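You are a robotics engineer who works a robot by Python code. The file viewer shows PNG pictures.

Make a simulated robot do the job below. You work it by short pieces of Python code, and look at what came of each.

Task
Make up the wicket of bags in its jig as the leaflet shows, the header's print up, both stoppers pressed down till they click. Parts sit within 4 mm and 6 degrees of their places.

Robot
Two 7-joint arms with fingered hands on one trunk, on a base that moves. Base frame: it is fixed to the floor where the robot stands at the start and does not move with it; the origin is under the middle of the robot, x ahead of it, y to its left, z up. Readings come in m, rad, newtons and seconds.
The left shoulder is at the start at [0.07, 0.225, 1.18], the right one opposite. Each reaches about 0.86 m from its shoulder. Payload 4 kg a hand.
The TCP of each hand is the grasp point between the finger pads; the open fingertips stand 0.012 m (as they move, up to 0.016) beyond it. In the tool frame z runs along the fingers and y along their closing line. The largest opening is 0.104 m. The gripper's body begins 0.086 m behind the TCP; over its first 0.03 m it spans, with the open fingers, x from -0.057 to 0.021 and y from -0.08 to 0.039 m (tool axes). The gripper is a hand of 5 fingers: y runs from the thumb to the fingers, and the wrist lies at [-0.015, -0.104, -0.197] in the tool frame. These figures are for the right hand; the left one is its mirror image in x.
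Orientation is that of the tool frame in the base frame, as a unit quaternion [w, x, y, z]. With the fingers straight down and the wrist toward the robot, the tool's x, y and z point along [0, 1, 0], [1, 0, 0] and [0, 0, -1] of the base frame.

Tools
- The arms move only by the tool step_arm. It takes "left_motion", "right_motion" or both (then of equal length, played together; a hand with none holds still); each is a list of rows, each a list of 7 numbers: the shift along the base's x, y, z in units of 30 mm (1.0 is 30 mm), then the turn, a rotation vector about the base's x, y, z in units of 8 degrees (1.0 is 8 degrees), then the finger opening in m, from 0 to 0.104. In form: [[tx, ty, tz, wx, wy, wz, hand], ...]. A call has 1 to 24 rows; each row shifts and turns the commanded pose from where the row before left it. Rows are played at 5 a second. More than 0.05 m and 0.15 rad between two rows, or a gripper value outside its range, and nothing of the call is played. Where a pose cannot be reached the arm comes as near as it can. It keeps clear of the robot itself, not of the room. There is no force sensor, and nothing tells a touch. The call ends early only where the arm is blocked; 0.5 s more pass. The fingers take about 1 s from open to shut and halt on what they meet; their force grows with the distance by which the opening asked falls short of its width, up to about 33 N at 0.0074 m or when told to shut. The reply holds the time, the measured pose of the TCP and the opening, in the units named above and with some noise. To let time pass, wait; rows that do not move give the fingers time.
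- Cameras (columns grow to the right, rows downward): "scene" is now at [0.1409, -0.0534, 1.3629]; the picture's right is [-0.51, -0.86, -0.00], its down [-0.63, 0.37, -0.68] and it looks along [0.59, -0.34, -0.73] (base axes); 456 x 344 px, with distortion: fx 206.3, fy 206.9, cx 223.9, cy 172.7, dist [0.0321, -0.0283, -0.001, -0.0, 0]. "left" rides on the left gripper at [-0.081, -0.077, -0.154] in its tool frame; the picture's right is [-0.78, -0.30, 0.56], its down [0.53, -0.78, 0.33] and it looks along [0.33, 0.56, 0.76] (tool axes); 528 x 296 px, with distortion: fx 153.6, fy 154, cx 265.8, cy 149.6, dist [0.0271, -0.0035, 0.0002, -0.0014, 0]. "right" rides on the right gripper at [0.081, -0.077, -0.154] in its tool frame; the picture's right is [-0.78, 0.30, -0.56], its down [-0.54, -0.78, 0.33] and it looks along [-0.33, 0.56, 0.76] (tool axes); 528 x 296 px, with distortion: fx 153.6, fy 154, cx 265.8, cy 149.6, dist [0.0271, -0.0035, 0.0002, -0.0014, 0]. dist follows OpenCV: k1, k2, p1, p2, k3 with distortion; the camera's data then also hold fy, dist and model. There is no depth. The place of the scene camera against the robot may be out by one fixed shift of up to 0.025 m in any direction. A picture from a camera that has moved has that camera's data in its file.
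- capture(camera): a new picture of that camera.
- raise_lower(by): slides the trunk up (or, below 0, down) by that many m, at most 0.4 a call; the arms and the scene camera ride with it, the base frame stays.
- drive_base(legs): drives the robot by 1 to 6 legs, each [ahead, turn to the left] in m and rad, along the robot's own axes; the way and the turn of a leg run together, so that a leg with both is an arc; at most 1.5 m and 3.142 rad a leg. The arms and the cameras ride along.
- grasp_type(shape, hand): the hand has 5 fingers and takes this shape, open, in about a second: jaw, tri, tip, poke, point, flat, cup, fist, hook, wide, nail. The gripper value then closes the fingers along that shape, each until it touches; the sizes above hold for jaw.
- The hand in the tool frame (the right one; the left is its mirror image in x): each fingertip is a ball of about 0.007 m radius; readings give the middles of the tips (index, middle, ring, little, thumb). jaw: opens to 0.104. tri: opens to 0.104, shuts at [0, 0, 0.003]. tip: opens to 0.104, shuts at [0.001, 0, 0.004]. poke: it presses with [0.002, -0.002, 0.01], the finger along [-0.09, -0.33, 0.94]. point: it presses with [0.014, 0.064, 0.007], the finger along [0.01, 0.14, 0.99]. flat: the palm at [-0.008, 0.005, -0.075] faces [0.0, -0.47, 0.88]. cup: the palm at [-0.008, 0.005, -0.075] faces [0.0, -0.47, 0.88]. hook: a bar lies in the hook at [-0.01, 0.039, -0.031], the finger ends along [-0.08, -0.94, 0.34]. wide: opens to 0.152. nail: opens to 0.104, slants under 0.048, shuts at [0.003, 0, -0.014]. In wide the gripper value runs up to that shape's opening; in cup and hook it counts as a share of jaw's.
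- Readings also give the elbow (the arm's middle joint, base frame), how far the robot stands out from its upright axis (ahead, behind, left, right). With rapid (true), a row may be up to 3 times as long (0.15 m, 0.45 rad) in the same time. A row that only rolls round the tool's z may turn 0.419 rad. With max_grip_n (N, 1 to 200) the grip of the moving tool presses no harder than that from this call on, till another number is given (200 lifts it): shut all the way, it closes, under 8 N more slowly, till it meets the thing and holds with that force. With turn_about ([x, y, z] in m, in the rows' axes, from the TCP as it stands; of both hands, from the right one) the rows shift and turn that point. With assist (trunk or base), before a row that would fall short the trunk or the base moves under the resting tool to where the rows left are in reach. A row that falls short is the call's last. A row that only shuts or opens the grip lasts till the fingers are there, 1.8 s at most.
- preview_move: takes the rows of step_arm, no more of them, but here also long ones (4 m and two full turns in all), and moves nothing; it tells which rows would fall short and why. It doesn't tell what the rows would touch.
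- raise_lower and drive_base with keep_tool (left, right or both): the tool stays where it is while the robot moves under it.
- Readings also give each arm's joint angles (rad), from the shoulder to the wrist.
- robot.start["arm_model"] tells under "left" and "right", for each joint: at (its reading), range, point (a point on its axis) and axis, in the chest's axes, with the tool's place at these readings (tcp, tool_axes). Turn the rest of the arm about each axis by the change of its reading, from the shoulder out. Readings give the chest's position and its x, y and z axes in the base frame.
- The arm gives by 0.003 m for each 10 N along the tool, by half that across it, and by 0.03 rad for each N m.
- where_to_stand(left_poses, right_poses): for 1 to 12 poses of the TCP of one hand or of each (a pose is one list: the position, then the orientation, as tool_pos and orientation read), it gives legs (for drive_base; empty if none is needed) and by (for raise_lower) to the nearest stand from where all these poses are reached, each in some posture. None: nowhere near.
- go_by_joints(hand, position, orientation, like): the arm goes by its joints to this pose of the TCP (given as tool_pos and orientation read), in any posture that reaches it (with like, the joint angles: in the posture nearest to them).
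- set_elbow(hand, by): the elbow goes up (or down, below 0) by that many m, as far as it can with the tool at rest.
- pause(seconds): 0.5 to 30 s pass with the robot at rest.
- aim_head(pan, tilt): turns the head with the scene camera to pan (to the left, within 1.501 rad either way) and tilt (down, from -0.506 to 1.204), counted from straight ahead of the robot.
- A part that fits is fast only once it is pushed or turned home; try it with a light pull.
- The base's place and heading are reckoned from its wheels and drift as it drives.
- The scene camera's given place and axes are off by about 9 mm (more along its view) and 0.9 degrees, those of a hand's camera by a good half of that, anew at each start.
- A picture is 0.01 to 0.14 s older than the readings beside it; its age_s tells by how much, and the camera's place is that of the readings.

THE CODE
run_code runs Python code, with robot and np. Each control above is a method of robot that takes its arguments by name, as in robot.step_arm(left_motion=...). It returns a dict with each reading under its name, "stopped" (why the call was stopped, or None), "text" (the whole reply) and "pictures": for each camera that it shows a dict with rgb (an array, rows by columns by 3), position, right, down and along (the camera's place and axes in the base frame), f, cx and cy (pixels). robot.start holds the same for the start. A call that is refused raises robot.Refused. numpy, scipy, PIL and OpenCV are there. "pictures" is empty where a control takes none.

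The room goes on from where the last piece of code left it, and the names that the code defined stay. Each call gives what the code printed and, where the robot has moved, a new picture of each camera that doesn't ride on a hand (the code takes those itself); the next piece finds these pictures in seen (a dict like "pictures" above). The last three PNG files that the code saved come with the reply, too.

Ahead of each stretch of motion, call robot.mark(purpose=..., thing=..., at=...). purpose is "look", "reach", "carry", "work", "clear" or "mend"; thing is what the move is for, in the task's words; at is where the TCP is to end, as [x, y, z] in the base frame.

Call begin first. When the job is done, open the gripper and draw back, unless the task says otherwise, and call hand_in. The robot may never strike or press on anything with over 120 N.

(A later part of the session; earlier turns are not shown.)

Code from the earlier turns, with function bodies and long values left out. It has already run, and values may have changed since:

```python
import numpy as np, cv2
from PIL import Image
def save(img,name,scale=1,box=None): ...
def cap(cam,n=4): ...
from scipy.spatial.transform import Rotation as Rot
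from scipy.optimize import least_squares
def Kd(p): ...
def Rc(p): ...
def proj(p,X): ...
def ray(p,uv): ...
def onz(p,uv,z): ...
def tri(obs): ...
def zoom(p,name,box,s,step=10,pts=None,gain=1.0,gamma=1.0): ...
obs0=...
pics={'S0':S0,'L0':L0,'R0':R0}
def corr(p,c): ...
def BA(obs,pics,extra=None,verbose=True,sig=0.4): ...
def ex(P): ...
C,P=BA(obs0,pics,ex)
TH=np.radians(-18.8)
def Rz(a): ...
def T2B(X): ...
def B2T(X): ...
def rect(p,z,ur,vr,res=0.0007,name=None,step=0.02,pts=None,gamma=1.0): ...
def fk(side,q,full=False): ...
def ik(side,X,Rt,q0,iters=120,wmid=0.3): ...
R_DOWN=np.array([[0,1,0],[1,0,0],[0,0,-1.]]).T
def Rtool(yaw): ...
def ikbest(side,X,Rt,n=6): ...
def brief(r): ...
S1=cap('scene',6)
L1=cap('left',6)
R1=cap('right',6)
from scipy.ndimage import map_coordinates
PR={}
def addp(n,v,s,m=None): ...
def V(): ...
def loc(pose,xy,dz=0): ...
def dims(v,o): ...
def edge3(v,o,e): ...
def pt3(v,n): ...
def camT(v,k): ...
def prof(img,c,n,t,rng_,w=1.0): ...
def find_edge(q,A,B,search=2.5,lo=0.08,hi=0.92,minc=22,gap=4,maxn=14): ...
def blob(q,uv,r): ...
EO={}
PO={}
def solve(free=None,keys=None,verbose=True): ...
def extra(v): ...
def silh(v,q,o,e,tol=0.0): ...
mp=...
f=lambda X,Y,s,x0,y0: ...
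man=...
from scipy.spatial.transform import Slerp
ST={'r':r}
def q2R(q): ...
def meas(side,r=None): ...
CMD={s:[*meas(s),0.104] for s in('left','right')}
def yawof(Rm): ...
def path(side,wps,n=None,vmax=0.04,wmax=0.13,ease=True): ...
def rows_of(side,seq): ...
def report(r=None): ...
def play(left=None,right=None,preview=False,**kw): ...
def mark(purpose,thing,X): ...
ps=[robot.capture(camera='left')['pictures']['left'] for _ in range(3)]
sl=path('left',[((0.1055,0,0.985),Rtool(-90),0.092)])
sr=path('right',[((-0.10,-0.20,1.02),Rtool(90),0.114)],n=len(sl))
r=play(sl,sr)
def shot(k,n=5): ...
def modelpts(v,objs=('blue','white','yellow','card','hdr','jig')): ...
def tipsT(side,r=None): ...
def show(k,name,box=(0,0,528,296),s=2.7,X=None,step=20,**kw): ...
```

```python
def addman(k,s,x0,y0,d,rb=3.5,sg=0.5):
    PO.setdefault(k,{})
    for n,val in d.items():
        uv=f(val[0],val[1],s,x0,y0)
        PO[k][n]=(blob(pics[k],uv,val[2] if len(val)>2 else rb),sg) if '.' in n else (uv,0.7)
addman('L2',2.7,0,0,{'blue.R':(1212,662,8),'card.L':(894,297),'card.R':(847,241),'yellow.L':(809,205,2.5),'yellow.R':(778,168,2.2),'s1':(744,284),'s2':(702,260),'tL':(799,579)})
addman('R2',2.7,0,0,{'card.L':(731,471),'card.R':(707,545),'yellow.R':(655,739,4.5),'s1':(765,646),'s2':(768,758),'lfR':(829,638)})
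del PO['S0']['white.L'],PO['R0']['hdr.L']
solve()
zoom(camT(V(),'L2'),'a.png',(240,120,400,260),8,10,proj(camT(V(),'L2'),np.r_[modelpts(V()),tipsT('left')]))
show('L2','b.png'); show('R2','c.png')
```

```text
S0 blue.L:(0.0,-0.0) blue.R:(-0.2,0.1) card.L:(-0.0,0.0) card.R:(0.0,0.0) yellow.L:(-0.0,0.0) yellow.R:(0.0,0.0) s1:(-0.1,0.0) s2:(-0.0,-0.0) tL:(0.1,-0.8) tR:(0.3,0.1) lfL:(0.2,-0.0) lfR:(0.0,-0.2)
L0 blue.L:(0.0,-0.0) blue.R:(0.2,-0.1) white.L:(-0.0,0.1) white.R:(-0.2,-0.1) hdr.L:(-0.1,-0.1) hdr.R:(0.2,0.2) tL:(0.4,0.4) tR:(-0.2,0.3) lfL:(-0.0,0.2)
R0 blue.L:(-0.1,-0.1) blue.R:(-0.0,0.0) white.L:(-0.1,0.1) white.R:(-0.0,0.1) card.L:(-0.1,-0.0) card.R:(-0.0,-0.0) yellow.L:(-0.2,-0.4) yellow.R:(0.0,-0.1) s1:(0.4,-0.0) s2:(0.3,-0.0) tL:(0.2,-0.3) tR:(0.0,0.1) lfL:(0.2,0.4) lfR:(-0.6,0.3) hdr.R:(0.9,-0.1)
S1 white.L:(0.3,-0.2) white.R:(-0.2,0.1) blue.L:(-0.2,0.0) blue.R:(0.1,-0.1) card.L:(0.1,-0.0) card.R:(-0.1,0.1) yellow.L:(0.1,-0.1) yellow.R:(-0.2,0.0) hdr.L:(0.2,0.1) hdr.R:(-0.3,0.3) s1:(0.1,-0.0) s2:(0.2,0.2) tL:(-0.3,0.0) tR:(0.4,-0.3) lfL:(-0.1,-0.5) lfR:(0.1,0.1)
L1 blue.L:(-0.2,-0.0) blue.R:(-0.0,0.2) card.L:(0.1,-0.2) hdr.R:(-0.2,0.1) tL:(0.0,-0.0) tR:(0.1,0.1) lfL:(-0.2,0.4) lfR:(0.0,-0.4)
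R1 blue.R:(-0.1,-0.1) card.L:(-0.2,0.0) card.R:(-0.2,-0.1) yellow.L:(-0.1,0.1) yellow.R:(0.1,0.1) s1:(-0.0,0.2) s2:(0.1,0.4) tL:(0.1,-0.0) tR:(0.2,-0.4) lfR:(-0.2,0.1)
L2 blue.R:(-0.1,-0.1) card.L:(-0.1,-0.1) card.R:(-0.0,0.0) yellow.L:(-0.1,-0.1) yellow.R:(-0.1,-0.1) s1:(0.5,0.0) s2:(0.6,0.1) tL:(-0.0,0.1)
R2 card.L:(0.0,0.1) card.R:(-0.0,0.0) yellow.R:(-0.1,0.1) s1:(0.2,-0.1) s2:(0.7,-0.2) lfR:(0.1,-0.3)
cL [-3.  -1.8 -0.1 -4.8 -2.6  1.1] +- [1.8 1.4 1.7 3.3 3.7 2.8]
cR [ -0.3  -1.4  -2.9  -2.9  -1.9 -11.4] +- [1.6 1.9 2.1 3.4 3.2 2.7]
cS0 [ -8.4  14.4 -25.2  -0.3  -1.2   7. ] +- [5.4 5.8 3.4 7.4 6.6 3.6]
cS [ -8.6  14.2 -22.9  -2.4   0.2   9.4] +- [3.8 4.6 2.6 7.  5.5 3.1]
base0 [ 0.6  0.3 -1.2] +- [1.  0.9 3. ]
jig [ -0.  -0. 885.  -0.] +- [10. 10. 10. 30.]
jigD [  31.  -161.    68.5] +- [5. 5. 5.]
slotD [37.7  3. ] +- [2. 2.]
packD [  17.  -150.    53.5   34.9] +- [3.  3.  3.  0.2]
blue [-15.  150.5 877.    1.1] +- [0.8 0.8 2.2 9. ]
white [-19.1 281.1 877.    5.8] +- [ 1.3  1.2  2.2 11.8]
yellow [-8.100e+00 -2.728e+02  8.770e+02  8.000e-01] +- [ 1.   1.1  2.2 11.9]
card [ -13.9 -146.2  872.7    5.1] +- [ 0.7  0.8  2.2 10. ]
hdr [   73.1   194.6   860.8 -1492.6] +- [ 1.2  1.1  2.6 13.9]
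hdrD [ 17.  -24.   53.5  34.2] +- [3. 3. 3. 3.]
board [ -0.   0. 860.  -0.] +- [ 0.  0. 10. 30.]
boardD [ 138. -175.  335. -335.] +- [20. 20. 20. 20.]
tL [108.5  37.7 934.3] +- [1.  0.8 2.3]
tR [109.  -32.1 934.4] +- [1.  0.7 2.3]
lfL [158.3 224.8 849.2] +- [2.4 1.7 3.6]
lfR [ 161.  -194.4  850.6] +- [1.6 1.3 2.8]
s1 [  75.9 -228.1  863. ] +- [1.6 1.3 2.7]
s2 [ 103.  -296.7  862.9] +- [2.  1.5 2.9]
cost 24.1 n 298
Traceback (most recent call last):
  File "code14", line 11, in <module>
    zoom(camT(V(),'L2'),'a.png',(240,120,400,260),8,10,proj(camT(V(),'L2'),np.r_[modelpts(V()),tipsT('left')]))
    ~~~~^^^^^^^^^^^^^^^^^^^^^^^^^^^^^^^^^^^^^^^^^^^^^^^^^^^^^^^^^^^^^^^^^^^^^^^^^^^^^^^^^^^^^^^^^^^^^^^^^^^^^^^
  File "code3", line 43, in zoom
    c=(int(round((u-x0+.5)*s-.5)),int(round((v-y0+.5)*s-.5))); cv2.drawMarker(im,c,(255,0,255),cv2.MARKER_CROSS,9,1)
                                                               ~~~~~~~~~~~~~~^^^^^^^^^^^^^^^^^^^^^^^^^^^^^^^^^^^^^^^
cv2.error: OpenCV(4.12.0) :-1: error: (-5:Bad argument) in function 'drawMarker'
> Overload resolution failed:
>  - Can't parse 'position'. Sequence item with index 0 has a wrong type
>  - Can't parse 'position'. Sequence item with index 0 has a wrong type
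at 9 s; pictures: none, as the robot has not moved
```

```python
_zoom=zoom
def zoom(p,name,box,s,step=10,pts=None,**kw):
    if pts is not None: pts=[a for a in pts if np.all(np.isfinite(a)) and abs(a[0])<2000 and abs(a[1])<2000]
    _zoom(p,name,box,s,step,pts,**kw)
PR['jig'][0][:]=[0.0025,0.0033,0.8803,0.002]; PR['packD'][0][:]=[0.0173,-0.153,0.0547,0.0349]; PR['jigD'][0][:]=[0.0315,-0.164,0.0698]; PR['slotD'][0][:]=[0.0385,0.003]
PR['hdrD'][0][:]=[0.0173,-0.0245,0.0547,0.035]
def addedges(k,objs,search=2.5,skip=(),force=(),**kw):
    v=V(); q=camT(v,k); EO.setdefault(k,{})
    for o in objs:
        for e in 'FNLR':
            if (o,e) in skip: EO[k].pop((o,e),None); continue
            if o.split('@')[0] in('card','hdr') or o=='slot' or silh(v,q,o,e,0.08) or (o,e) in force:
                if o.split('@')[0] in('card','hdr') and not silh(v,q,o,e,0.35) and (o,e) not in force: continue
                if o=='slot' and e in 'LR': EO[k][o,e]=find_edge(q,*edge3(v,o,e),search=search,lo=.4,hi=.6)
                else: EO[k][o,e]=find_edge(q,*edge3(v,o,e),search=search,**kw)
def showE(k,name,box=(0,0,528,296),s=2.7,objs=None):
    v=V(); q=camT(v,k); zoom(q,name,box,s,20); im=np.array(Image.open(name)); x0,y0=box[:2]
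    for (o,e),pts in EO.get(k,{}).items():
        A,B=edge3(v,o,e); X=A+np.linspace(0,1,30)[:,None]*(B-A); X=X[(X-q['position'])@q['along']>0.03]
        if len(X)<2: continue
        uv=proj(q,X); uv=uv[(np.abs(uv)<1000).all(1)]
        if len(uv)>1: cv2.polylines(im,[np.round(((uv-[x0,y0]+.5)*s-.5)*8).astype(np.int32)],False,(0,255,0),1,cv2.LINE_AA,3)
        for u in pts: cv2.circle(im,tuple(np.round((u-[x0,y0]+.5)*s-.5).astype(int).tolist()),2,(255,0,255),-1)
    Image.fromarray(im).save(name)
allo=('blue','white','yellow','card','hdr','jig')
for it in range(2):
    sr_=3.0 if it==0 else 2.0
    for k in ('S0','R0','S1','R1'): addedges(k,allo,sr_)
    addedges('L0',('blue','white','hdr','jig','slot'),sr_)
    addedges('L1',('blue','card','jig','slot'),sr_)
    addedges('L2',('blue','card','yellow','jig','slot'),sr_)
    addedges('R2',('card','yellow','jig'),sr_,skip=[('jig','F'),('jig','L')])
    solve(verbose=it==1)
showE('L2','a.png',(250,0,528,296),4); showE('L1','b.png',(250,130,528,296),5); showE('R2','c.png',(120,60,340,296),4.5)
```

```text
jig [  1.5  -2.3 882.3 -10.6] +- [0.7 0.8 2.1 3.6]
jigD [  32.5 -160.5   70.2] +- [0.2 0.5 0.2]
cost 7827.2 n 1185
S0 blueF:0.1/0.1 blueL:0.1/0.2 blueR:0.0/0.1 whiteF:-0.0/0.1 whiteL:0.0/0.0 yellowF:0.0/0.1 yellowR:-0.1/0.1 cardF:-0.2/0.8 cardR:-0.1/0.2 hdrF:0.0/0.0 hdrN:-0.0/0.2 hdrL:-0.6/0.0 jigF:0.2/0.1 jigL:0.1/0.6 jigR:0.3/0.1 blue.L:(-0.2,0.1) blue.R:(-0.4,0.0) card.L:(0.3,-0.2) card.R:(0.4,-0.1) yellow.L:(0.0,-0.1) yellow.R:(0.1,-0.2) s1:(-0.0,-0.1) s2:(0.1,-0.2) tL:(-0.1,-0.9) tR:(0.1,0.1) lfL:(0.0,-0.0) lfR:(-0.2,-0.1)
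L0 blueF:-0.2/0.2 blueN:-0.4/0.4 blueL:-0.1/0.3 blueR:-0.1/0.2 whiteF:-0.3/0.1 whiteN:-0.3/0.3 whiteL:-0.1/0.4 hdrF:0.1/0.1 hdrN:-0.0/0.1 hdrL:0.3/0.2 jigF:0.1/0.0 jigN:0.2/0.0 slotF:0.0/0.1 slotN:0.2/0.0 slotL:-0.0/0.0 slotR:0.0/0.0 hdrR:0.0/0.3 blue.L:(-0.2,0.6) blue.R:(-0.2,0.2) white.L:(-0.1,0.4) white.R:(-0.3,0.4) hdr.L:(-0.2,-0.5) hdr.R:(-0.0,0.4) tL:(0.1,-0.0) tR:(-0.7,-0.1) lfL:(-0.7,-0.1)
R0 blueF:-0.0/0.1 blueL:-0.3/0.1 whiteF:0.0/0.0 yellowF:0.0/0.1 yellowR:-0.1/0.1 cardF:-1.6/0.1 cardN:-0.3/0.2 cardL:-0.1/0.3 cardR:0.1/0.3 hdrN:0.4/0.6 hdrL:-1.4/0.1 jigF:0.2/0.0 jigL:0.0/0.1 blue.L:(-0.3,-0.2) blue.R:(0.1,-0.1) white.L:(0.0,-0.1) white.R:(-0.0,-0.0) card.L:(0.3,0.2) card.R:(0.1,0.4) yellow.L:(-0.3,-0.4) yellow.R:(-0.0,-0.1) s1:(0.5,0.1) s2:(0.3,0.1) tL:(0.5,-0.1) tR:(0.2,0.2) lfL:(-0.0,0.1) lfR:(-0.7,0.3) hdr.R:(0.8,-0.5)
S1 blueF:-0.0/0.1 blueL:-0.0/0.1 blueR:-0.1/0.2 whiteF:0.0/0.1 whiteL:0.0/0.1 yellowF:-0.1/0.3 yellowR:-0.0/0.1 cardF:-1.3/0.3 cardR:-0.1/0.2 hdrF:-0.1/0.1 hdrN:-0.1/0.1 jigF:0.2/0.1 jigR:0.1/0.1 white.L:(0.4,-0.2) white.R:(-0.3,0.1) blue.L:(-0.3,0.1) blue.R:(-0.1,-0.2) card.L:(0.3,-0.5) card.R:(0.2,-0.2) yellow.L:(-0.1,-0.5) yellow.R:(-0.4,-0.4) hdr.L:(0.4,0.0) hdr.R:(-0.3,0.2) s1:(0.0,-0.3) s2:(0.1,0.0) tL:(-0.6,-0.1) tR:(-0.1,-0.4) lfL:(-0.0,-0.2) lfR:(-0.6,0.1)
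L1 cardF:0.4/0.3 cardN:143.5/7.5 cardL:0.2/0.4 jigF:-0.1/0.2 jigL:-0.6/0.1 jigR:-0.3/0.4 slotF:0.1/0.2 slotN:-0.2/0.3 slotL:-0.5/0.0 slotR:0.2/0.0 blue.L:(1.3,-1.9) blue.R:(0.6,-1.6) card.L:(-0.2,-0.5) hdr.R:(1.2,-0.5) tL:(1.0,0.1) tR:(0.9,0.8) lfL:(0.9,0.0) lfR:(0.2,-1.1)
R1 blueF:-0.1/0.2 yellowF:0.0/0.0 yellowL:-0.2/0.1 yellowR:-0.5/0.1 cardF:0.2/0.1 cardN:-0.1/0.4 cardL:-0.1/0.3 cardR:0.1/0.4 jigF:-0.2/0.1 jigL:0.1/0.1 blue.R:(-0.6,-0.2) card.L:(0.6,0.4) card.R:(0.2,0.5) yellow.L:(-0.0,0.3) yellow.R:(0.2,0.3) s1:(0.2,0.3) s2:(0.3,0.5) tL:(0.7,0.1) tR:(0.7,-0.3) lfR:(0.0,-0.0)
L2 blueF:0.2/0.3 blueN:147.0/21.1 blueL:158.7/0.0 cardF:0.1/0.2 cardN:-0.3/0.5 cardR:0.0/0.1 yellowF:-0.2/0.1 yellowN:-0.7/0.8 yellowR:0.2/0.3 jigF:-0.0/0.1 jigN:-0.2/0.2 jigL:0.1/0.1 jigR:0.2/0.2 slotF:-0.1/0.0 slotN:0.1/0.1 slotL:0.1/0.0 slotR:-0.2/0.0 blueR:1.1/0.0 blue.R:(-0.2,-0.4) card.L:(-0.3,-0.1) card.R:(0.3,-0.4) yellow.L:(0.3,-0.2) yellow.R:(0.0,-0.3) s1:(1.0,0.2) s2:(1.0,0.2) tL:(0.9,1.3)
R2 cardF:0.2/0.2 cardN:0.1/0.5 cardL:0.2/0.2 cardR:-0.1/0.3 yellowF:-0.0/0.3 yellowN:-0.0/0.3 yellowL:0.0/0.2 yellowR:0.1/0.1 jigN:-0.1/0.4 card.L:(-0.2,0.3) card.R:(-0.6,0.1) yellow.R:(-0.2,-0.2) s1:(0.1,-0.3) s2:(0.6,-0.4) lfR:(-0.0,-0.5)
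cL [ -1.4 -12.2  -0.  -22.8   2.2  13. ] +- [1.4 1.5 1.7 5.2 3.5 3.3]
cR [ -1.8  -1.5  -0.8  -4.9  -1.7 -10.4] +- [1.4 1.3 1.7 2.7 2.5 2.7]
cS0 [ -5.3  13.6 -18.5  -0.4  -2.4   9.9] +- [2.8 4.2 2.4 5.2 3.7 2.9]
cS [ -1.   18.1 -20.6   1.3  -4.5  12.2] +- [2.2 3.1 2.1 4.6 3.3 2.8]
base0 [-1.  -1.   1.7] +- [1.2 1.  2.5]
jig [ -2.6  -1.1 885.1   4.2] +- [0.8 0.9 2.1 3.5]
jigD [  32.  -160.    69.2] +- [0.2 0.7 0.3]
slotD [37.7  2.8] +- [0.2 0.1]
packD [  17.5 -149.3   54.1   34.4] +- [0.2 0.6 0.2 0.2]
blue [-19.4 145.8 879.6  13.2] +- [1.  1.2 2.1 4.2]
white [-23.5 274.8 879.7   4.2] +- [1.4 1.7 2.1 5.1]
yellow [ -12.4 -272.4  879.5    4.5] +- [1.  1.  2.1 3.7]
card [ -17.9 -148.9  875.   -11. ] +- [0.8 0.9 2.1 4. ]
hdr [   66.3   188.5   865.7 -1503. ] +- [1.6 1.6 2.5 6.7]
hdrD [ 17.1 -19.5  63.1  34.2] +- [0.6 0.6 0.6 3. ]
board [ -0.  -0. 860.   0.] +- [ 0.  0. 10. 30.]
boardD [ 138. -175.  335. -335.] +- [20. 20. 20. 20.]
tL [105.   34.  934.6] +- [1.3 1.1 2.1]
tR [105.4 -34.8 934.6] +- [1.5 1.1 2.1]
lfL [149.8 218.9 853.8] +- [2.5 2.2 3.1]
lfR [ 157.6 -195.1  850.1] +- [1.9 1.6 2.7]
s1 [  70.9 -228.7  865.3] +- [1.9 1.4 2.7]
s2 [  97.7 -296.5  865. ] +- [2.2 1.6 2.9]
cost 4656.2 n 1209
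at 9 s; pictures: a.png, b.png, c.png
```

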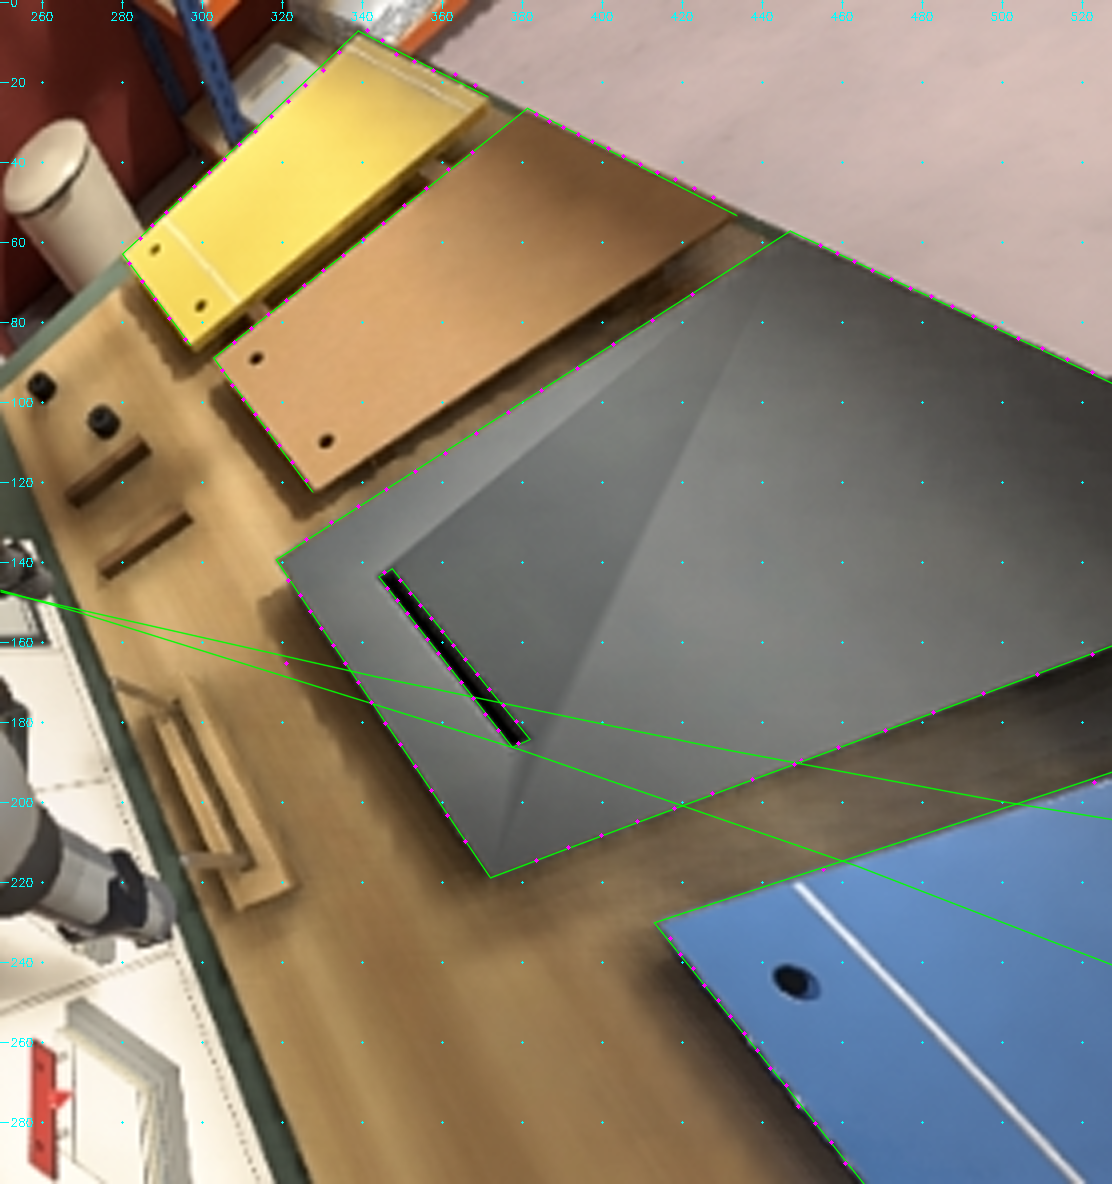

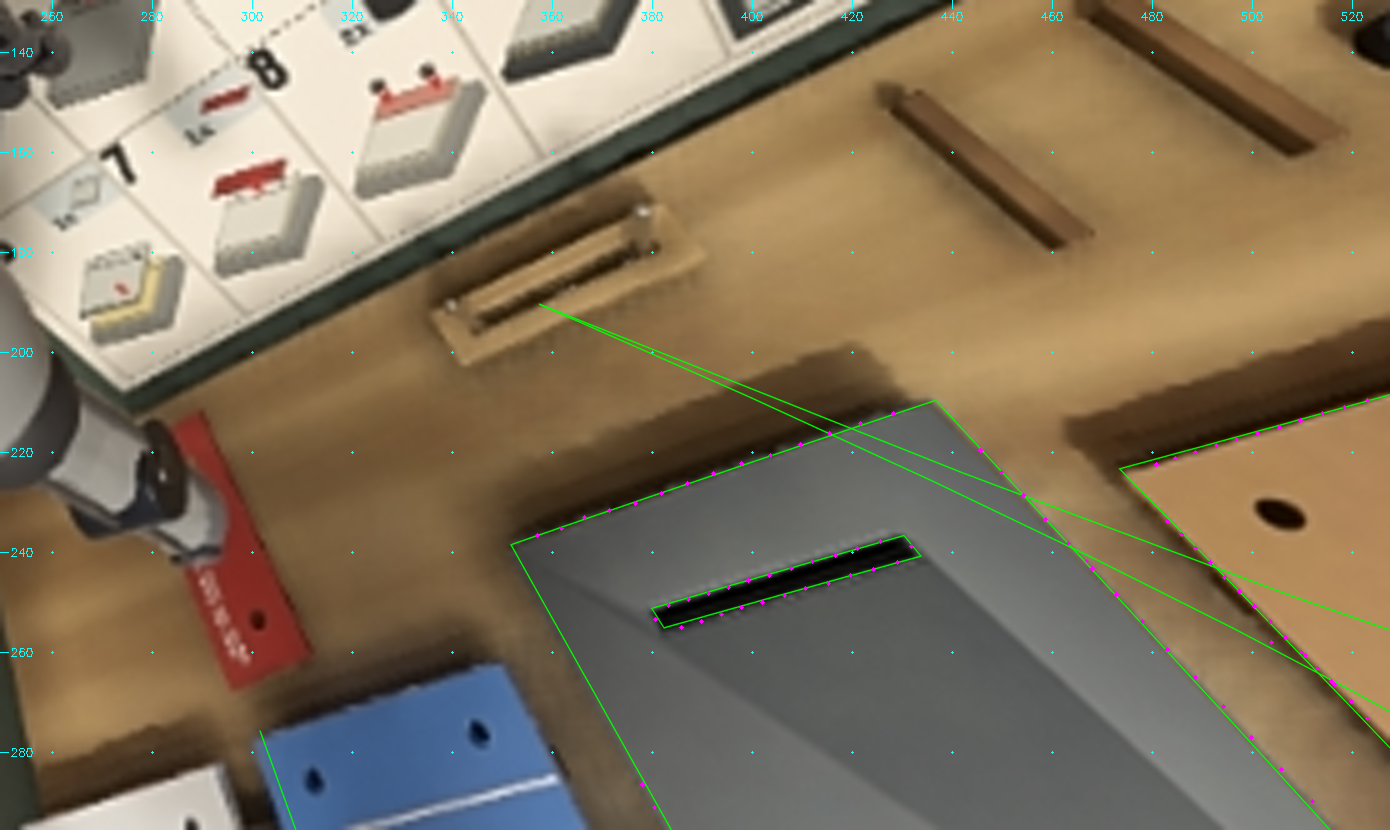

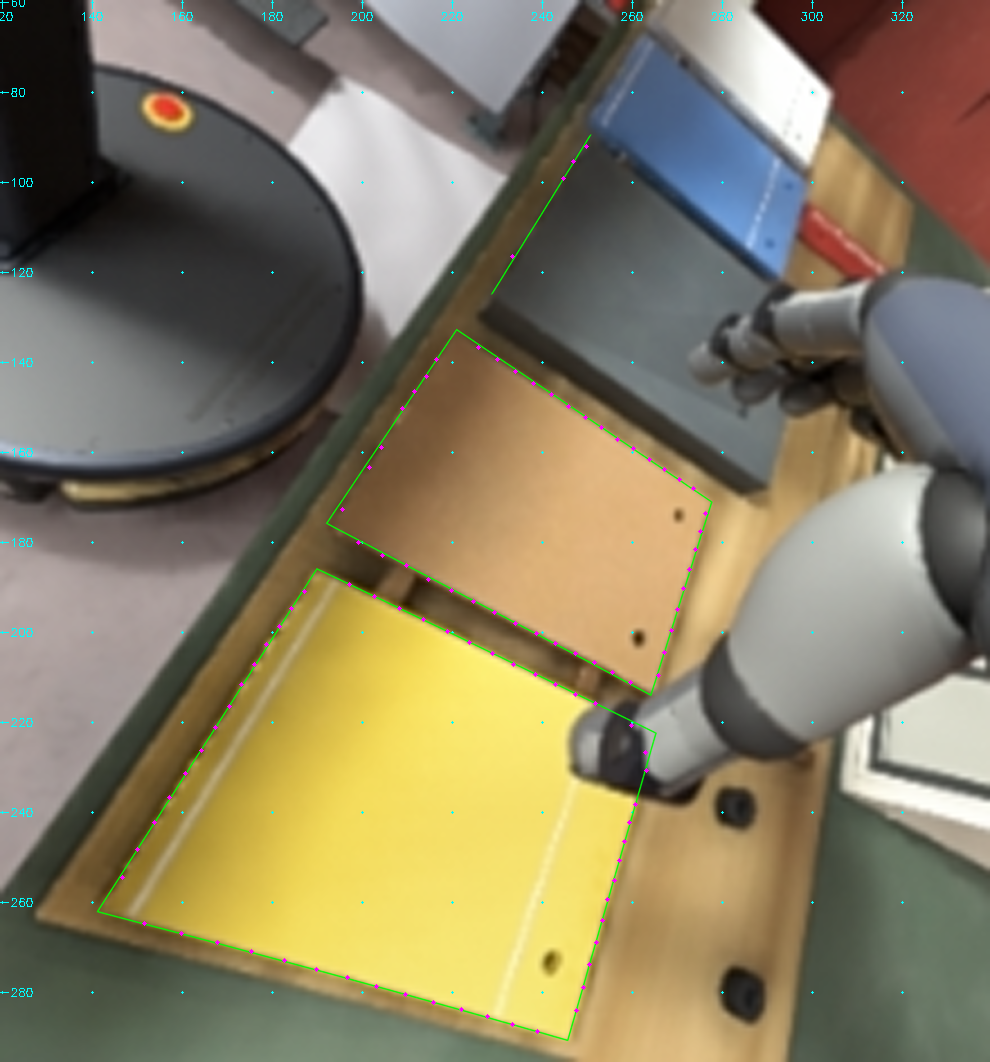

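```python
def proj(p,X):
    X=np.atleast_2d(np.array(X,float)); K,d=Kd(p)
    Xc=(X-p['position'])@Rc(p); z=np.maximum(Xc[:,2],1e-3)
    x=Xc[:,0]/z; y=Xc[:,1]/z; r2=x*x+y*y; r2c=np.minimum(r2,4.5 if p['f']<180 else 2.2)
    k=1+d[0]*r2c+d[1]*r2c**2+d[4]*r2c**3
    xd=x*k+2*d[2]*x*y+d[3]*(r2+2*x*x); yd=y*k+d[2]*(r2+2*y*y)+2*d[3]*x*y
    out=np.c_[K[0,0]*xd+K[0,2],K[1,1]*yd+K[1,2]]; out[(r2>12)|(Xc[:,2]<1e-3)]=-5000
    return out
for k in EO:
    for oe in list(EO[k]):
        if (k,oe) in [('L1',('card','N')),('L2',('blue','N')),('L2',('blue','L')),('R0',('card','F')),('S1',('card','F')),('S0',('card','F'))] or (oe[0]=='hdr' and k!='L0'): del EO[k][oe]
del EO['L0']['hdr','R']
PR['hdrD'][1][:]=[0.0173,-0.0245,0.054,0.035]
solve(verbose=False)
addedges('L2',('blue','card','yellow','jig','slot'),2.0,force=[('card','L'),('blue','R')]); addedges('L1',('blue','card','jig','slot'),2.0)
addedges('R2',('card','yellow'),2.0); EO['R2'].pop(('jig','N'))
addedges('L0',('blue','white','hdr','jig','slot'),2.0,skip=[('hdr','R')])
solve()
v=V()
show('L2','a.png',(235,120,335,250),9,step=10); show('R2','b.png',(230,120,330,250),9,step=10); show('S2','c.png',(200,90,380,165),8,step=10)
```

```text
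jig [  1.5   2.2 882.5   4.6] +- [0.5 0.5 2.2 2.6]
jigD [  32.2 -162.1   69.7] +- [0.2 0.4 0.2]
cost 99.7 n 1159
S0 blueF:0.0/0.0 blueL:0.1/0.1 blueR:-0.0/0.1 whiteF:-0.1/0.1 whiteL:-0.0/0.0 yellowF:-0.1/0.1 yellowR:-0.0/0.0 cardR:-0.1/0.1 jigF:0.1/0.1 jigL:-0.1/0.5 jigR:0.1/0.1 blue.L:(-0.1,-0.0) blue.R:(-0.2,0.0) card.L:(-0.0,0.1) card.R:(0.0,-0.0) yellow.L:(0.0,-0.1) yellow.R:(0.1,-0.2) s1:(-0.1,-0.0) s2:(0.0,-0.1) tL:(-0.0,-0.8) tR:(0.2,0.1) lfL:(0.1,0.0) lfR:(-0.1,-0.1)
L0 blueF:-0.1/0.0 blueN:0.0/0.2 blueL:0.1/0.1 blueR:0.1/0.1 whiteF:-0.0/0.1 whiteN:-0.1/0.2 whiteL:-0.0/0.5 hdrF:-0.0/0.1 hdrN:0.0/0.1 hdrL:-0.1/0.2 jigF:-0.1/0.0 jigN:0.0/0.0 slotF:0.2/0.1 slotN:0.0/0.0 slotL:-0.2/0.0 slotR:-0.1/0.0 blue.L:(-0.1,0.0) blue.R:(0.1,-0.1) white.L:(-0.1,0.0) white.R:(-0.2,-0.1) hdr.L:(-0.1,-0.2) hdr.R:(0.1,0.2) tL:(0.3,0.4) tR:(-0.2,0.2) lfL:(-0.0,0.1)
R0 blueF:-0.1/0.1 blueL:-0.0/0.1 whiteF:-0.1/0.1 yellowF:0.0/0.0 yellowR:0.0/0.1 cardN:0.1/0.1 cardL:-0.0/0.0 cardR:0.0/0.1 jigF:0.1/0.0 jigL:-0.0/0.1 blue.L:(-0.1,-0.2) blue.R:(0.1,-0.1) white.L:(0.0,-0.1) white.R:(0.1,0.0) card.L:(-0.1,-0.0) card.R:(-0.0,-0.0) yellow.L:(-0.3,-0.4) yellow.R:(0.0,-0.2) s1:(0.4,-0.0) s2:(0.3,-0.0) tL:(0.2,-0.3) tR:(0.1,0.1) lfL:(0.2,0.3) lfR:(-0.7,0.2) hdr.R:(0.9,-0.2)
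S1 blueF:-0.1/0.1 blueL:-0.0/0.1 blueR:-0.0/0.1 whiteF:0.0/0.1 whiteL:-0.0/0.1 yellowF:-0.3/0.3 yellowR:0.0/0.0 cardR:-0.0/0.1 jigF:0.1/0.1 jigR:-0.0/0.1 white.L:(0.3,-0.2) white.R:(-0.2,0.0) blue.L:(-0.2,-0.0) blue.R:(0.2,-0.2) card.L:(0.1,-0.1) card.R:(-0.1,-0.1) yellow.L:(0.1,-0.3) yellow.R:(-0.2,-0.3) hdr.L:(0.2,0.0) hdr.R:(-0.2,0.2) s1:(0.1,-0.2) s2:(0.1,0.0) tL:(-0.4,-0.0) tR:(0.3,-0.4) lfL:(-0.1,-0.5) lfR:(-0.1,-0.1)
L1 blueL:-0.1/0.0 cardF:0.1/0.0 cardL:-0.1/0.1 jigF:-0.1/0.2 jigL:0.1/0.1 jigR:-0.1/0.1 slotF:-0.1/0.0 slotN:0.0/0.1 slotL:0.1/0.0 slotR:0.1/0.0 blue.L:(-0.1,-0.1) blue.R:(0.1,0.1) card.L:(0.2,0.0) hdr.R:(-0.1,0.0) tL:(0.1,-0.1) tR:(0.3,0.1) lfL:(-0.0,0.3) lfR:(0.1,-0.5)
R1 blueF:0.1/0.1 yellowF:0.1/0.0 yellowL:-0.2/0.0 yellowR:-0.4/0.1 cardF:0.1/0.0 cardN:0.1/0.3 cardL:0.1/0.1 cardR:0.0/0.1 jigF:-0.2/0.1 jigL:-0.1/0.1 blue.R:(-0.1,-0.2) card.L:(-0.1,0.1) card.R:(-0.0,-0.1) yellow.L:(0.0,0.1) yellow.R:(0.3,0.1) s1:(0.1,0.2) s2:(0.3,0.4) tL:(0.2,-0.0) tR:(0.4,-0.3) lfR:(-0.1,0.0)
L2 blueF:0.0/0.2 cardF:-0.1/0.1 cardN:0.1/0.1 cardR:-0.1/0.1 yellowF:-0.3/0.1 yellowN:-0.8/0.7 yellowR:0.1/0.2 jigF:0.2/0.1 jigN:-0.1/0.1 jigL:0.0/0.1 jigR:0.1/0.1 slotF:-0.0/0.0 slotN:0.0/0.1 slotL:0.0/0.0 slotR:0.0/0.0 blueR:0.1/0.1 cardL:-0.0/0.1 blue.R:(0.3,0.1) card.L:(0.2,-0.1) card.R:(0.2,0.0) yellow.L:(0.1,-0.4) yellow.R:(-0.0,-0.3) s1:(0.6,0.0) s2:(0.7,0.1) tL:(0.3,0.4)
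R2 cardF:0.1/0.1 cardN:0.2/0.3 cardL:-0.0/0.0 cardR:-0.0/0.1 yellowF:-0.0/0.3 yellowN:-0.0/0.2 yellowL:0.0/0.2 yellowR:0.1/0.1 card.L:(-0.1,0.0) card.R:(-0.1,-0.0) yellow.R:(0.0,-0.1) s1:(0.1,-0.2) s2:(0.5,-0.3) lfR:(-0.1,-0.4)
cL [-3.2 -2.8 -0.4 -6.9 -3.5  2.3] +- [1.4 1.  1.7 2.1 2.3 2. ]
cR [ -1.2  -1.3  -3.9  -2.8   0.2 -11.3] +- [1.4 1.1 1.8 2.2 2.1 2. ]
cS0 [ -8.4  16.7 -24.6   2.8  -1.6   8.7] +- [2.6 4.3 2.1 5.2 3.4 2.1]
cS [ -9.   15.1 -23.6  -1.4   0.7  11.4] +- [1.9 3.1 2.1 4.5 2.9 2.1]
base0 [ 0.4 -0.  -1.2] +- [0.7 0.7 1.8]
jig [  1.6   2.3 882.7   4.5] +- [0.5 0.5 2.2 2.6]
jigD [  32.1 -161.8   69.6] +- [0.2 0.4 0.2]
slotD [38.   2.9] +- [0.2 0.1]
packD [  17.4 -152.3   54.9   35. ] +- [0.2 0.4 0.1 0.2]
blue [-15.  150.5 877.4   3.4] +- [0.7 0.6 2.2 3.1]
white [-19.  281.3 877.4   5.3] +- [0.9 0.9 2.2 4.3]
yellow [  -8.4 -272.9  877.4    6.5] +- [0.7 0.7 2.2 3.1]
card [ -14.  -146.3  872.5    7.1] +- [0.5 0.5 2.2 2.9]
hdr [   73.1   194.5   861.2 -1496.3] +- [1.1 0.9 2.5 7.6]
hdrD [ 16.9 -20.4  64.6  35. ] +- [0.6 0.6 1.  3. ]
board [ -0.  -0. 860.   0.] +- [ 0.  0. 10. 30.]
boardD [ 138. -175.  335. -335.] +- [20. 20. 20. 20.]
tL [108.6  37.7 934.4] +- [0.9 0.7 2.3]
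tR [109.2 -32.2 934.4] +- [0.9 0.7 2.3]
lfL [158.  224.7 850. ] +- [2.2 1.6 3.3]
lfR [ 161.6 -194.7  850.2] +- [1.5 1.2 2.7]
s1 [  76.  -228.4  862.8] +- [1.6 1.2 2.7]
s2 [ 103.2 -297.3  862.6] +- [1.8 1.4 2.8]
cost 92.6 n 1180
at 9 s; pictures: a.png, b.png, c.png
```

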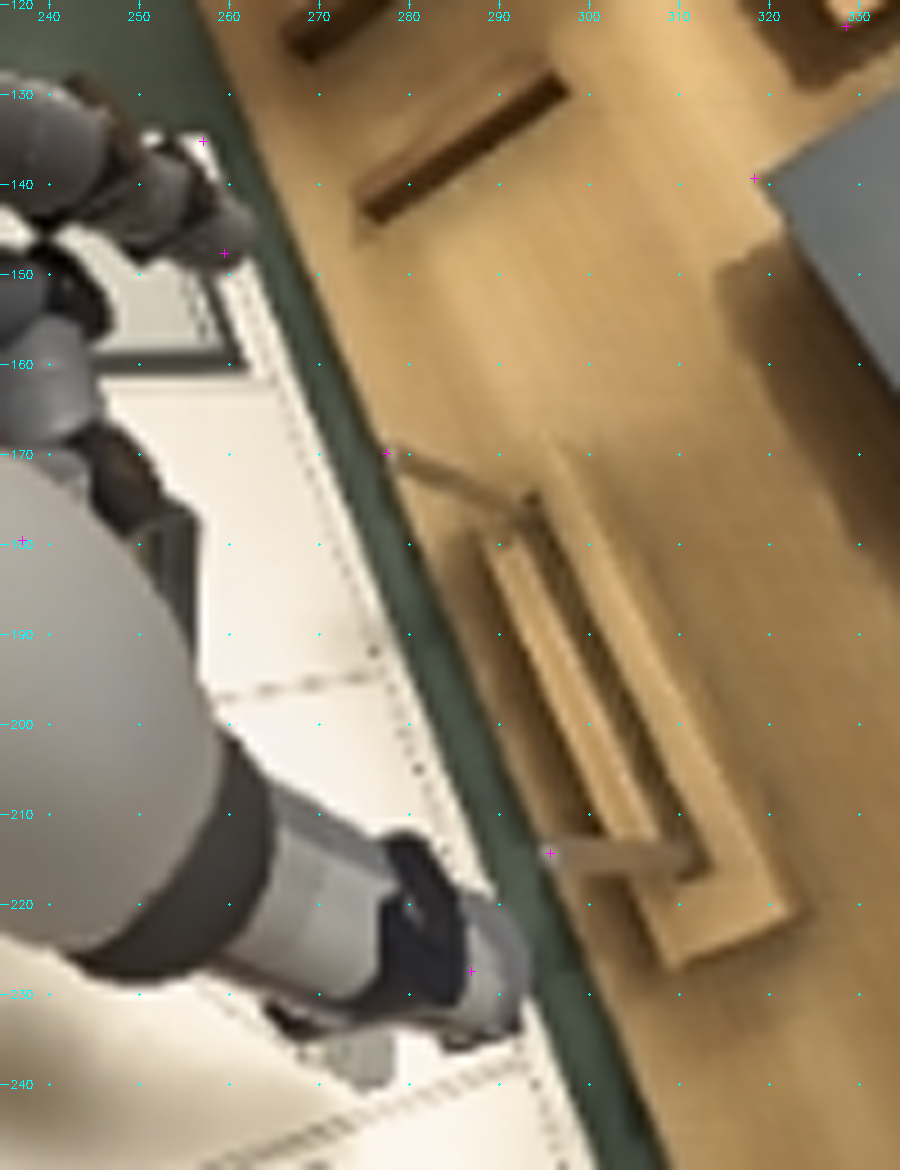

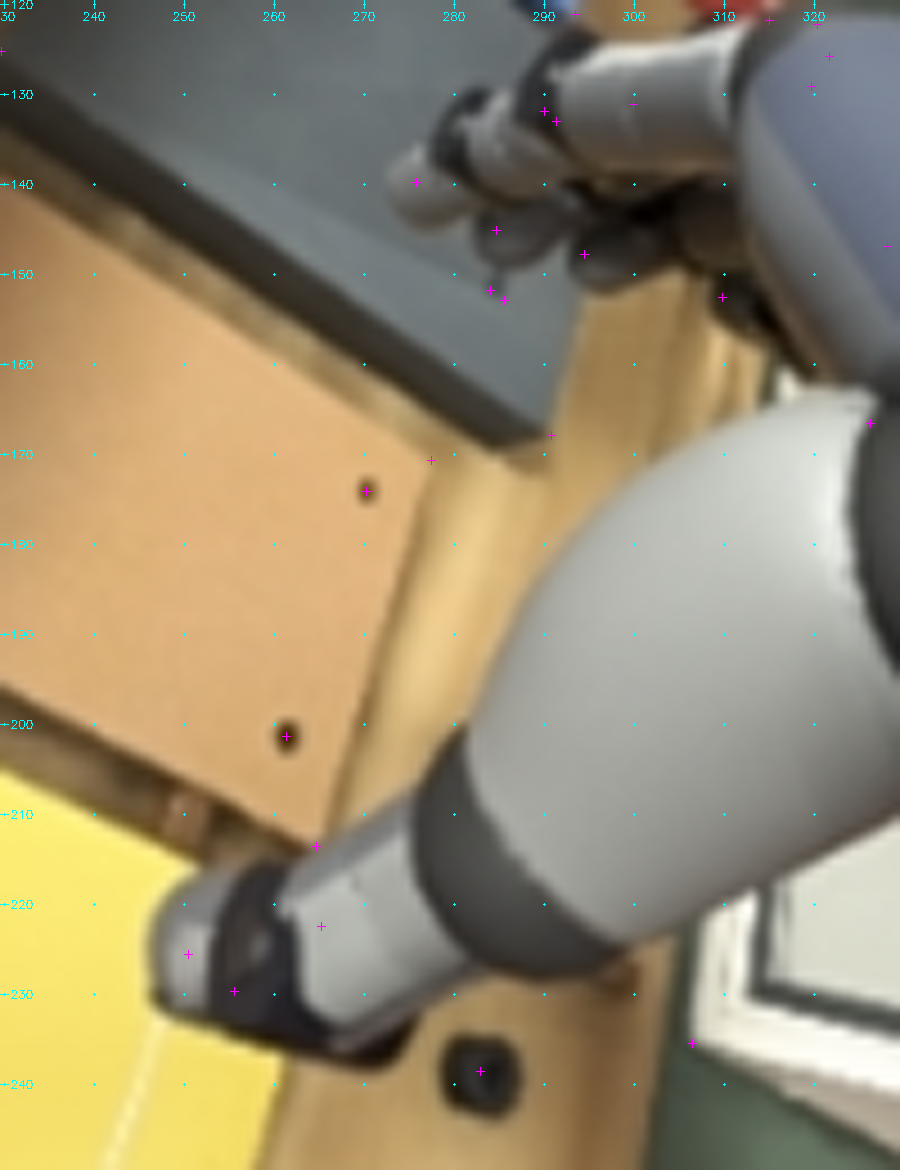

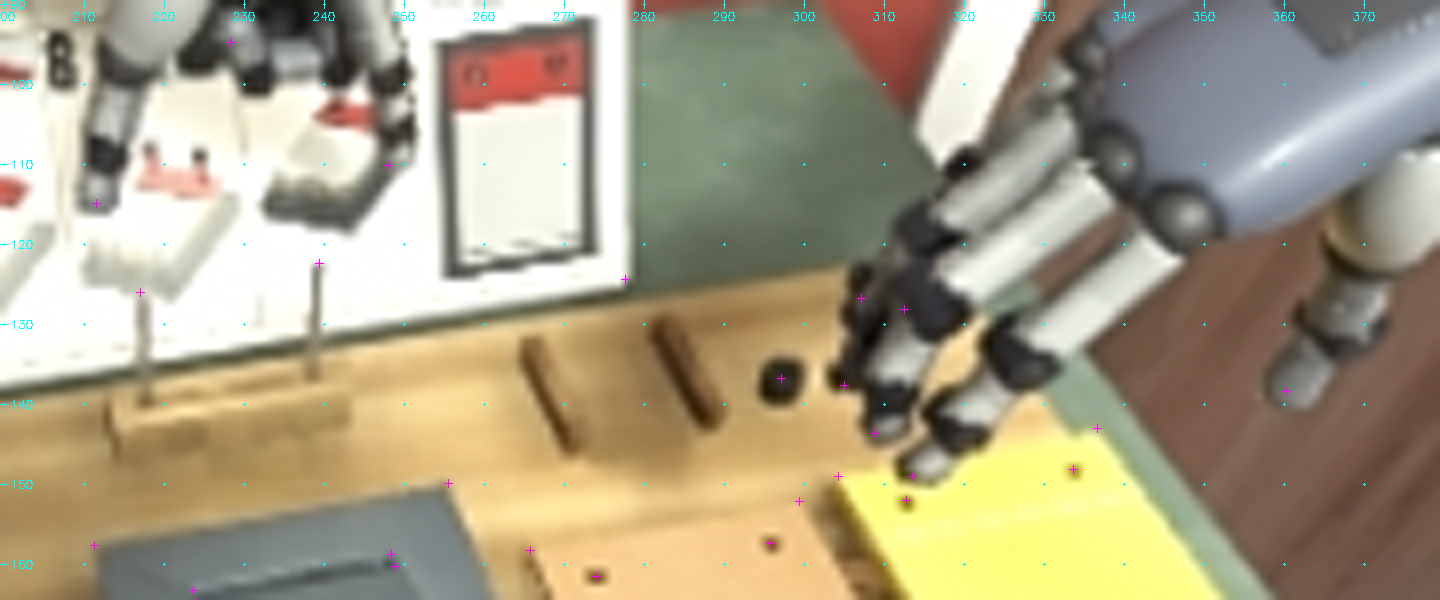

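```python
for n in ('jig','blue','white','yellow','card','hdr'): PR[n][2][:3]=0.1
for n in ('tL','tR','lfL','lfR','s1','s2'): PR[n][2][:]=0.1
PR['packD'][1][:]=[0.0175,-0.1525,0.055,0.035]; PR['packD'][2][:]=[.001,.001,.0002,.0001]
def addtip(k,side,i,uv,sg=0.8):
    n='f_%s_%s%d'%(k[1:],side[0],i)
    if n not in PR: addp(n,tipsT(side,pics[k]['rd'])[i],.0006)
    PO.setdefault(k,{})[n]=(np.array(uv,float),sg)
addtip('L2','left',0,(258,145.5)); addtip('L2','left',4,(286.8,227))
for i,uv in ((0,(277.5,140.3)),(1,(286.7,144.7)),(2,(297,147.5)),(4,(253,224))): addtip('R2','right',i,uv)
for i,uv in ((4,(361.5,137.3)),(0,(315.3,147.5)),(1,(310.3,141.8))): addtip('S2','right',i,uv)
addtip('S2','left',4,(211.7,113.5))
PO['L2']['tR']=(np.array([277.8,170.0]),0.5)
addedges('S2',('blue','white','jig'),2.0)
for n in ('card.L','card.R','blue.L','blue.R','yellow.R'): PO['S2'][n]=(blob(pics['S2'],proj(camT(V(),'S2'),pt3(V(),n))[0],2.5),0.35)
solve()
rect_=rect
def rectT(k,z,ur,vr,res=0.0004,name=None,step=0.02,pts=None,gamma=1.0):
    q=dict(camT(V(),k)); q['position']=T2B(q['position'])
    for a in('right','down','along'): q[a]=Rz(TH)@q[a]
    return rect(q,z,ur,vr,res,name,step,pts,gamma)
v=V()
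rectT('L0',v['hdr'][2],(0.0,0.14),(0.14,0.25),0.00015,'a.png',0.01,pts=[pt3(v,'hdr.L'),pt3(v,'hdr.R')])
a=rectT('L1',0.88,(0.08,0.14),(-0.07,0.07),0.00015,None,0.01); b=rectT('L2',0.88,(0.08,0.14),(-0.07,0.07),0.00015,None,0.01); c=rectT('L0',0.88,(0.08,0.14),(-0.07,0.07),0.00015,None,0.01)
Image.fromarray(np.vstack([a,b,c])).save('b.png')
```

```text
S0 blueF:0.1/0.0 blueL:0.1/0.1 blueR:-0.0/0.1 whiteF:-0.1/0.1 whiteL:-0.0/0.0 yellowF:-0.1/0.1 yellowR:-0.0/0.0 cardR:-0.1/0.1 jigF:0.1/0.1 jigL:-0.1/0.5 jigR:0.1/0.1 blue.L:(-0.1,-0.0) blue.R:(-0.2,0.0) card.L:(-0.0,0.1) card.R:(0.0,-0.0) yellow.L:(0.0,-0.1) yellow.R:(0.1,-0.2) s1:(-0.1,-0.0) s2:(0.0,-0.1) tL:(-0.0,-0.8) tR:(0.2,0.1) lfL:(0.0,0.1) lfR:(-0.1,-0.2)
L0 blueF:-0.0/0.0 blueN:0.0/0.2 blueL:0.1/0.1 blueR:0.0/0.1 whiteF:-0.0/0.1 whiteN:-0.1/0.2 whiteL:-0.0/0.5 hdrF:-0.0/0.1 hdrN:0.0/0.1 hdrL:-0.1/0.2 jigF:-0.1/0.0 jigN:0.1/0.0 slotF:0.2/0.1 slotN:0.0/0.1 slotL:-0.2/0.0 slotR:-0.1/0.0 blue.L:(-0.1,0.0) blue.R:(0.1,-0.1) white.L:(-0.1,0.0) white.R:(-0.2,-0.1) hdr.L:(-0.0,-0.2) hdr.R:(0.1,0.2) tL:(0.3,0.4) tR:(-0.3,0.3) lfL:(-0.1,0.2)
R0 blueF:-0.1/0.1 blueL:-0.0/0.1 whiteF:-0.1/0.1 yellowF:0.0/0.0 yellowR:0.0/0.1 cardN:0.1/0.1 cardL:-0.0/0.0 cardR:0.0/0.1 jigF:0.1/0.0 jigL:-0.1/0.1 blue.L:(-0.1,-0.2) blue.R:(0.1,-0.1) white.L:(0.0,-0.1) white.R:(0.1,0.0) card.L:(-0.1,-0.0) card.R:(-0.0,-0.0) yellow.L:(-0.3,-0.4) yellow.R:(0.0,-0.2) s1:(0.4,-0.0) s2:(0.3,-0.0) tL:(0.2,-0.3) tR:(0.0,0.1) lfL:(0.2,0.4) lfR:(-0.7,0.3) hdr.R:(0.9,-0.2)
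S1 blueF:-0.1/0.1 blueL:-0.0/0.1 blueR:-0.0/0.1 whiteF:0.0/0.1 whiteL:-0.0/0.1 yellowF:-0.4/0.3 yellowR:0.0/0.0 cardR:-0.0/0.1 jigF:0.1/0.1 jigR:0.0/0.1 white.L:(0.3,-0.2) white.R:(-0.2,0.0) blue.L:(-0.1,-0.0) blue.R:(0.2,-0.2) card.L:(0.1,-0.1) card.R:(-0.1,-0.0) yellow.L:(0.1,-0.3) yellow.R:(-0.2,-0.3) hdr.L:(0.2,-0.0) hdr.R:(-0.2,0.2) s1:(0.1,-0.2) s2:(0.1,0.1) tL:(-0.3,-0.1) tR:(0.4,-0.3) lfL:(-0.1,-0.5) lfR:(-0.1,-0.0)
L1 blueL:-0.1/0.0 cardF:0.1/0.0 cardL:-0.1/0.1 jigF:-0.1/0.2 jigL:0.1/0.1 jigR:-0.0/0.1 slotF:-0.1/0.0 slotN:0.0/0.1 slotL:0.1/0.0 slotR:0.1/0.0 blue.L:(-0.2,-0.1) blue.R:(0.0,0.1) card.L:(0.3,0.0) hdr.R:(-0.1,0.0) tL:(0.1,-0.1) tR:(0.3,0.1) lfL:(-0.0,0.2) lfR:(0.0,-0.5)
R1 blueF:0.1/0.1 yellowF:0.1/0.0 yellowL:-0.2/0.0 yellowR:-0.4/0.1 cardF:0.1/0.0 cardN:0.1/0.3 cardL:0.1/0.1 cardR:0.0/0.1 jigF:-0.2/0.1 jigL:-0.1/0.1 blue.R:(-0.1,-0.2) card.L:(-0.1,0.1) card.R:(-0.0,-0.1) yellow.L:(0.0,0.2) yellow.R:(0.3,0.1) s1:(0.1,0.2) s2:(0.3,0.4) tL:(0.2,-0.0) tR:(0.4,-0.3) lfR:(-0.1,0.1)
L2 blueF:0.0/0.2 cardF:-0.0/0.1 cardN:0.1/0.1 cardR:-0.2/0.1 yellowF:-0.3/0.1 yellowN:-0.8/0.7 yellowR:0.1/0.2 jigF:0.1/0.1 jigN:-0.1/0.1 jigL:0.0/0.1 jigR:0.0/0.1 slotF:-0.0/0.0 slotN:0.0/0.1 slotL:0.1/0.0 slotR:-0.0/0.0 blueR:0.1/0.1 cardL:-0.0/0.1 blue.R:(0.4,0.1) card.L:(0.2,-0.1) card.R:(0.2,0.0) yellow.L:(0.1,-0.4) yellow.R:(-0.0,-0.3) s1:(0.5,0.2) s2:(0.6,0.2) tL:(0.3,0.5) f_2_l0:(-0.1,0.7) f_2_l4:(-1.2,0.1) tR:(-0.2,-0.1)
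R2 cardF:0.1/0.1 cardN:0.1/0.3 cardL:-0.0/0.0 cardR:-0.0/0.1 yellowF:-0.0/0.3 yellowN:-0.1/0.3 yellowL:-0.0/0.2 yellowR:0.0/0.1 card.L:(-0.2,0.0) card.R:(-0.1,-0.0) yellow.R:(-0.0,-0.2) s1:(0.0,-0.1) s2:(0.5,-0.2) lfR:(-0.1,-0.3) f_2_r0:(0.1,-1.4) f_2_r1:(-0.1,-0.4) f_2_r2:(-0.4,-0.5) f_2_r4:(-0.2,1.0)
S2 blueF:-0.1/0.1 blueL:0.0/0.1 blueR:-0.0/0.1 whiteF:0.0/0.1 whiteL:0.0/0.1 jigF:0.1/0.1 jigR:-0.0/0.1 f_2_r4:(-0.2,-0.2) f_2_r0:(-0.7,0.2) f_2_r1:(-0.5,0.5) f_2_l4:(-0.0,0.3) card.L:(0.1,-0.1) card.R:(-0.2,-0.1) blue.L:(-0.1,0.1) blue.R:(0.1,-0.1) yellow.R:(-0.0,-0.2)
cL [-1.3 -1.   2.8 -6.3 -3.6  2.1] +- [0.8 0.6 0.8 2.  2.1 2. ]
cR [ -3.8   0.2  -1.1  -2.9   0.6 -11.3] +- [0.8 0.8 0.9 2.1 2.  2. ]
cS0 [ -8.7  19.8 -22.3   2.6  -1.4   8.6] +- [2.5 4.  1.3 5.2 3.3 2.1]
cS [ -9.9  17.8 -20.5  -1.4   1.2  11. ] +- [1.6 2.2 1.1 3.6 2.5 1.9]
base0 [ 0.5  0.2 -1.3] +- [0.7 0.7 1.8]
jig [  2.    2.7 877.9   4.3] +- [0.5 0.4 0.9 2.5]
jigD [  32.2 -162.2   69.7] +- [0.2 0.4 0.2]
slotD [38.   2.9] +- [0.2 0.1]
packD [  17.4 -152.6   55.    35. ] +- [0.2 0.3 0.1 0.1]
blue [-14.7 151.2 872.6   3.2] +- [0.6 0.5 0.9 3. ]
white [-18.7 282.1 872.6   5.1] +- [0.9 0.7 0.9 4. ]
yellow [  -8.1 -273.1  872.6    6.3] +- [0.6 0.6 0.9 3. ]
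card [ -13.7 -146.3  867.7    7. ] +- [0.5 0.4 0.9 2.8]
hdr [   73.7   195.3   856.2 -1496.3] +- [1.1 0.8 1.6 7.6]
hdrD [ 17.  -20.4  64.8  35. ] +- [0.6 0.6 1.  3. ]
board [ -0.  -0. 860.   0.] +- [ 0.  0. 10. 30.]
boardD [ 138. -175.  335. -335.] +- [20. 20. 20. 20.]
tL [109.2  38.1 929.7] +- [0.9 0.6 1.2]
tR [109.6 -31.9 929.7] +- [0.8 0.6 1.2]
lfL [159.2 225.7 844.5] +- [2.1 1.5 2.8]
lfR [ 162.3 -194.8  845.2] +- [1.4 1.2 2. ]
s1 [  76.7 -228.6  857.7] +- [1.5 1.1 1.9]
s2 [ 104.1 -297.8  857.4] +- [1.8 1.3 2.1]
f_2_l0 [102.9 -53.9 980.7] +- [0.6 0.6 0.6]
f_2_l4 [102.9  53.3 982.6] +- [0.7 0.5 0.6]
f_2_r0 [-105.3 -139.8 1019.2] +- [0.6 0.8 0.6]
f_2_r1 [ -87.9 -137.1 1018.9] +- [0.6 0.6 0.6]
f_2_r2 [ -72.5 -133.3 1023.5] +- [0.6 0.6 0.6]
f_2_r4 [ -99.6 -255.6 1020.1] +- [0.5 0.7 0.6]
cost 95.5 n 1300
at 9 s; pictures: a.png, b.png
```

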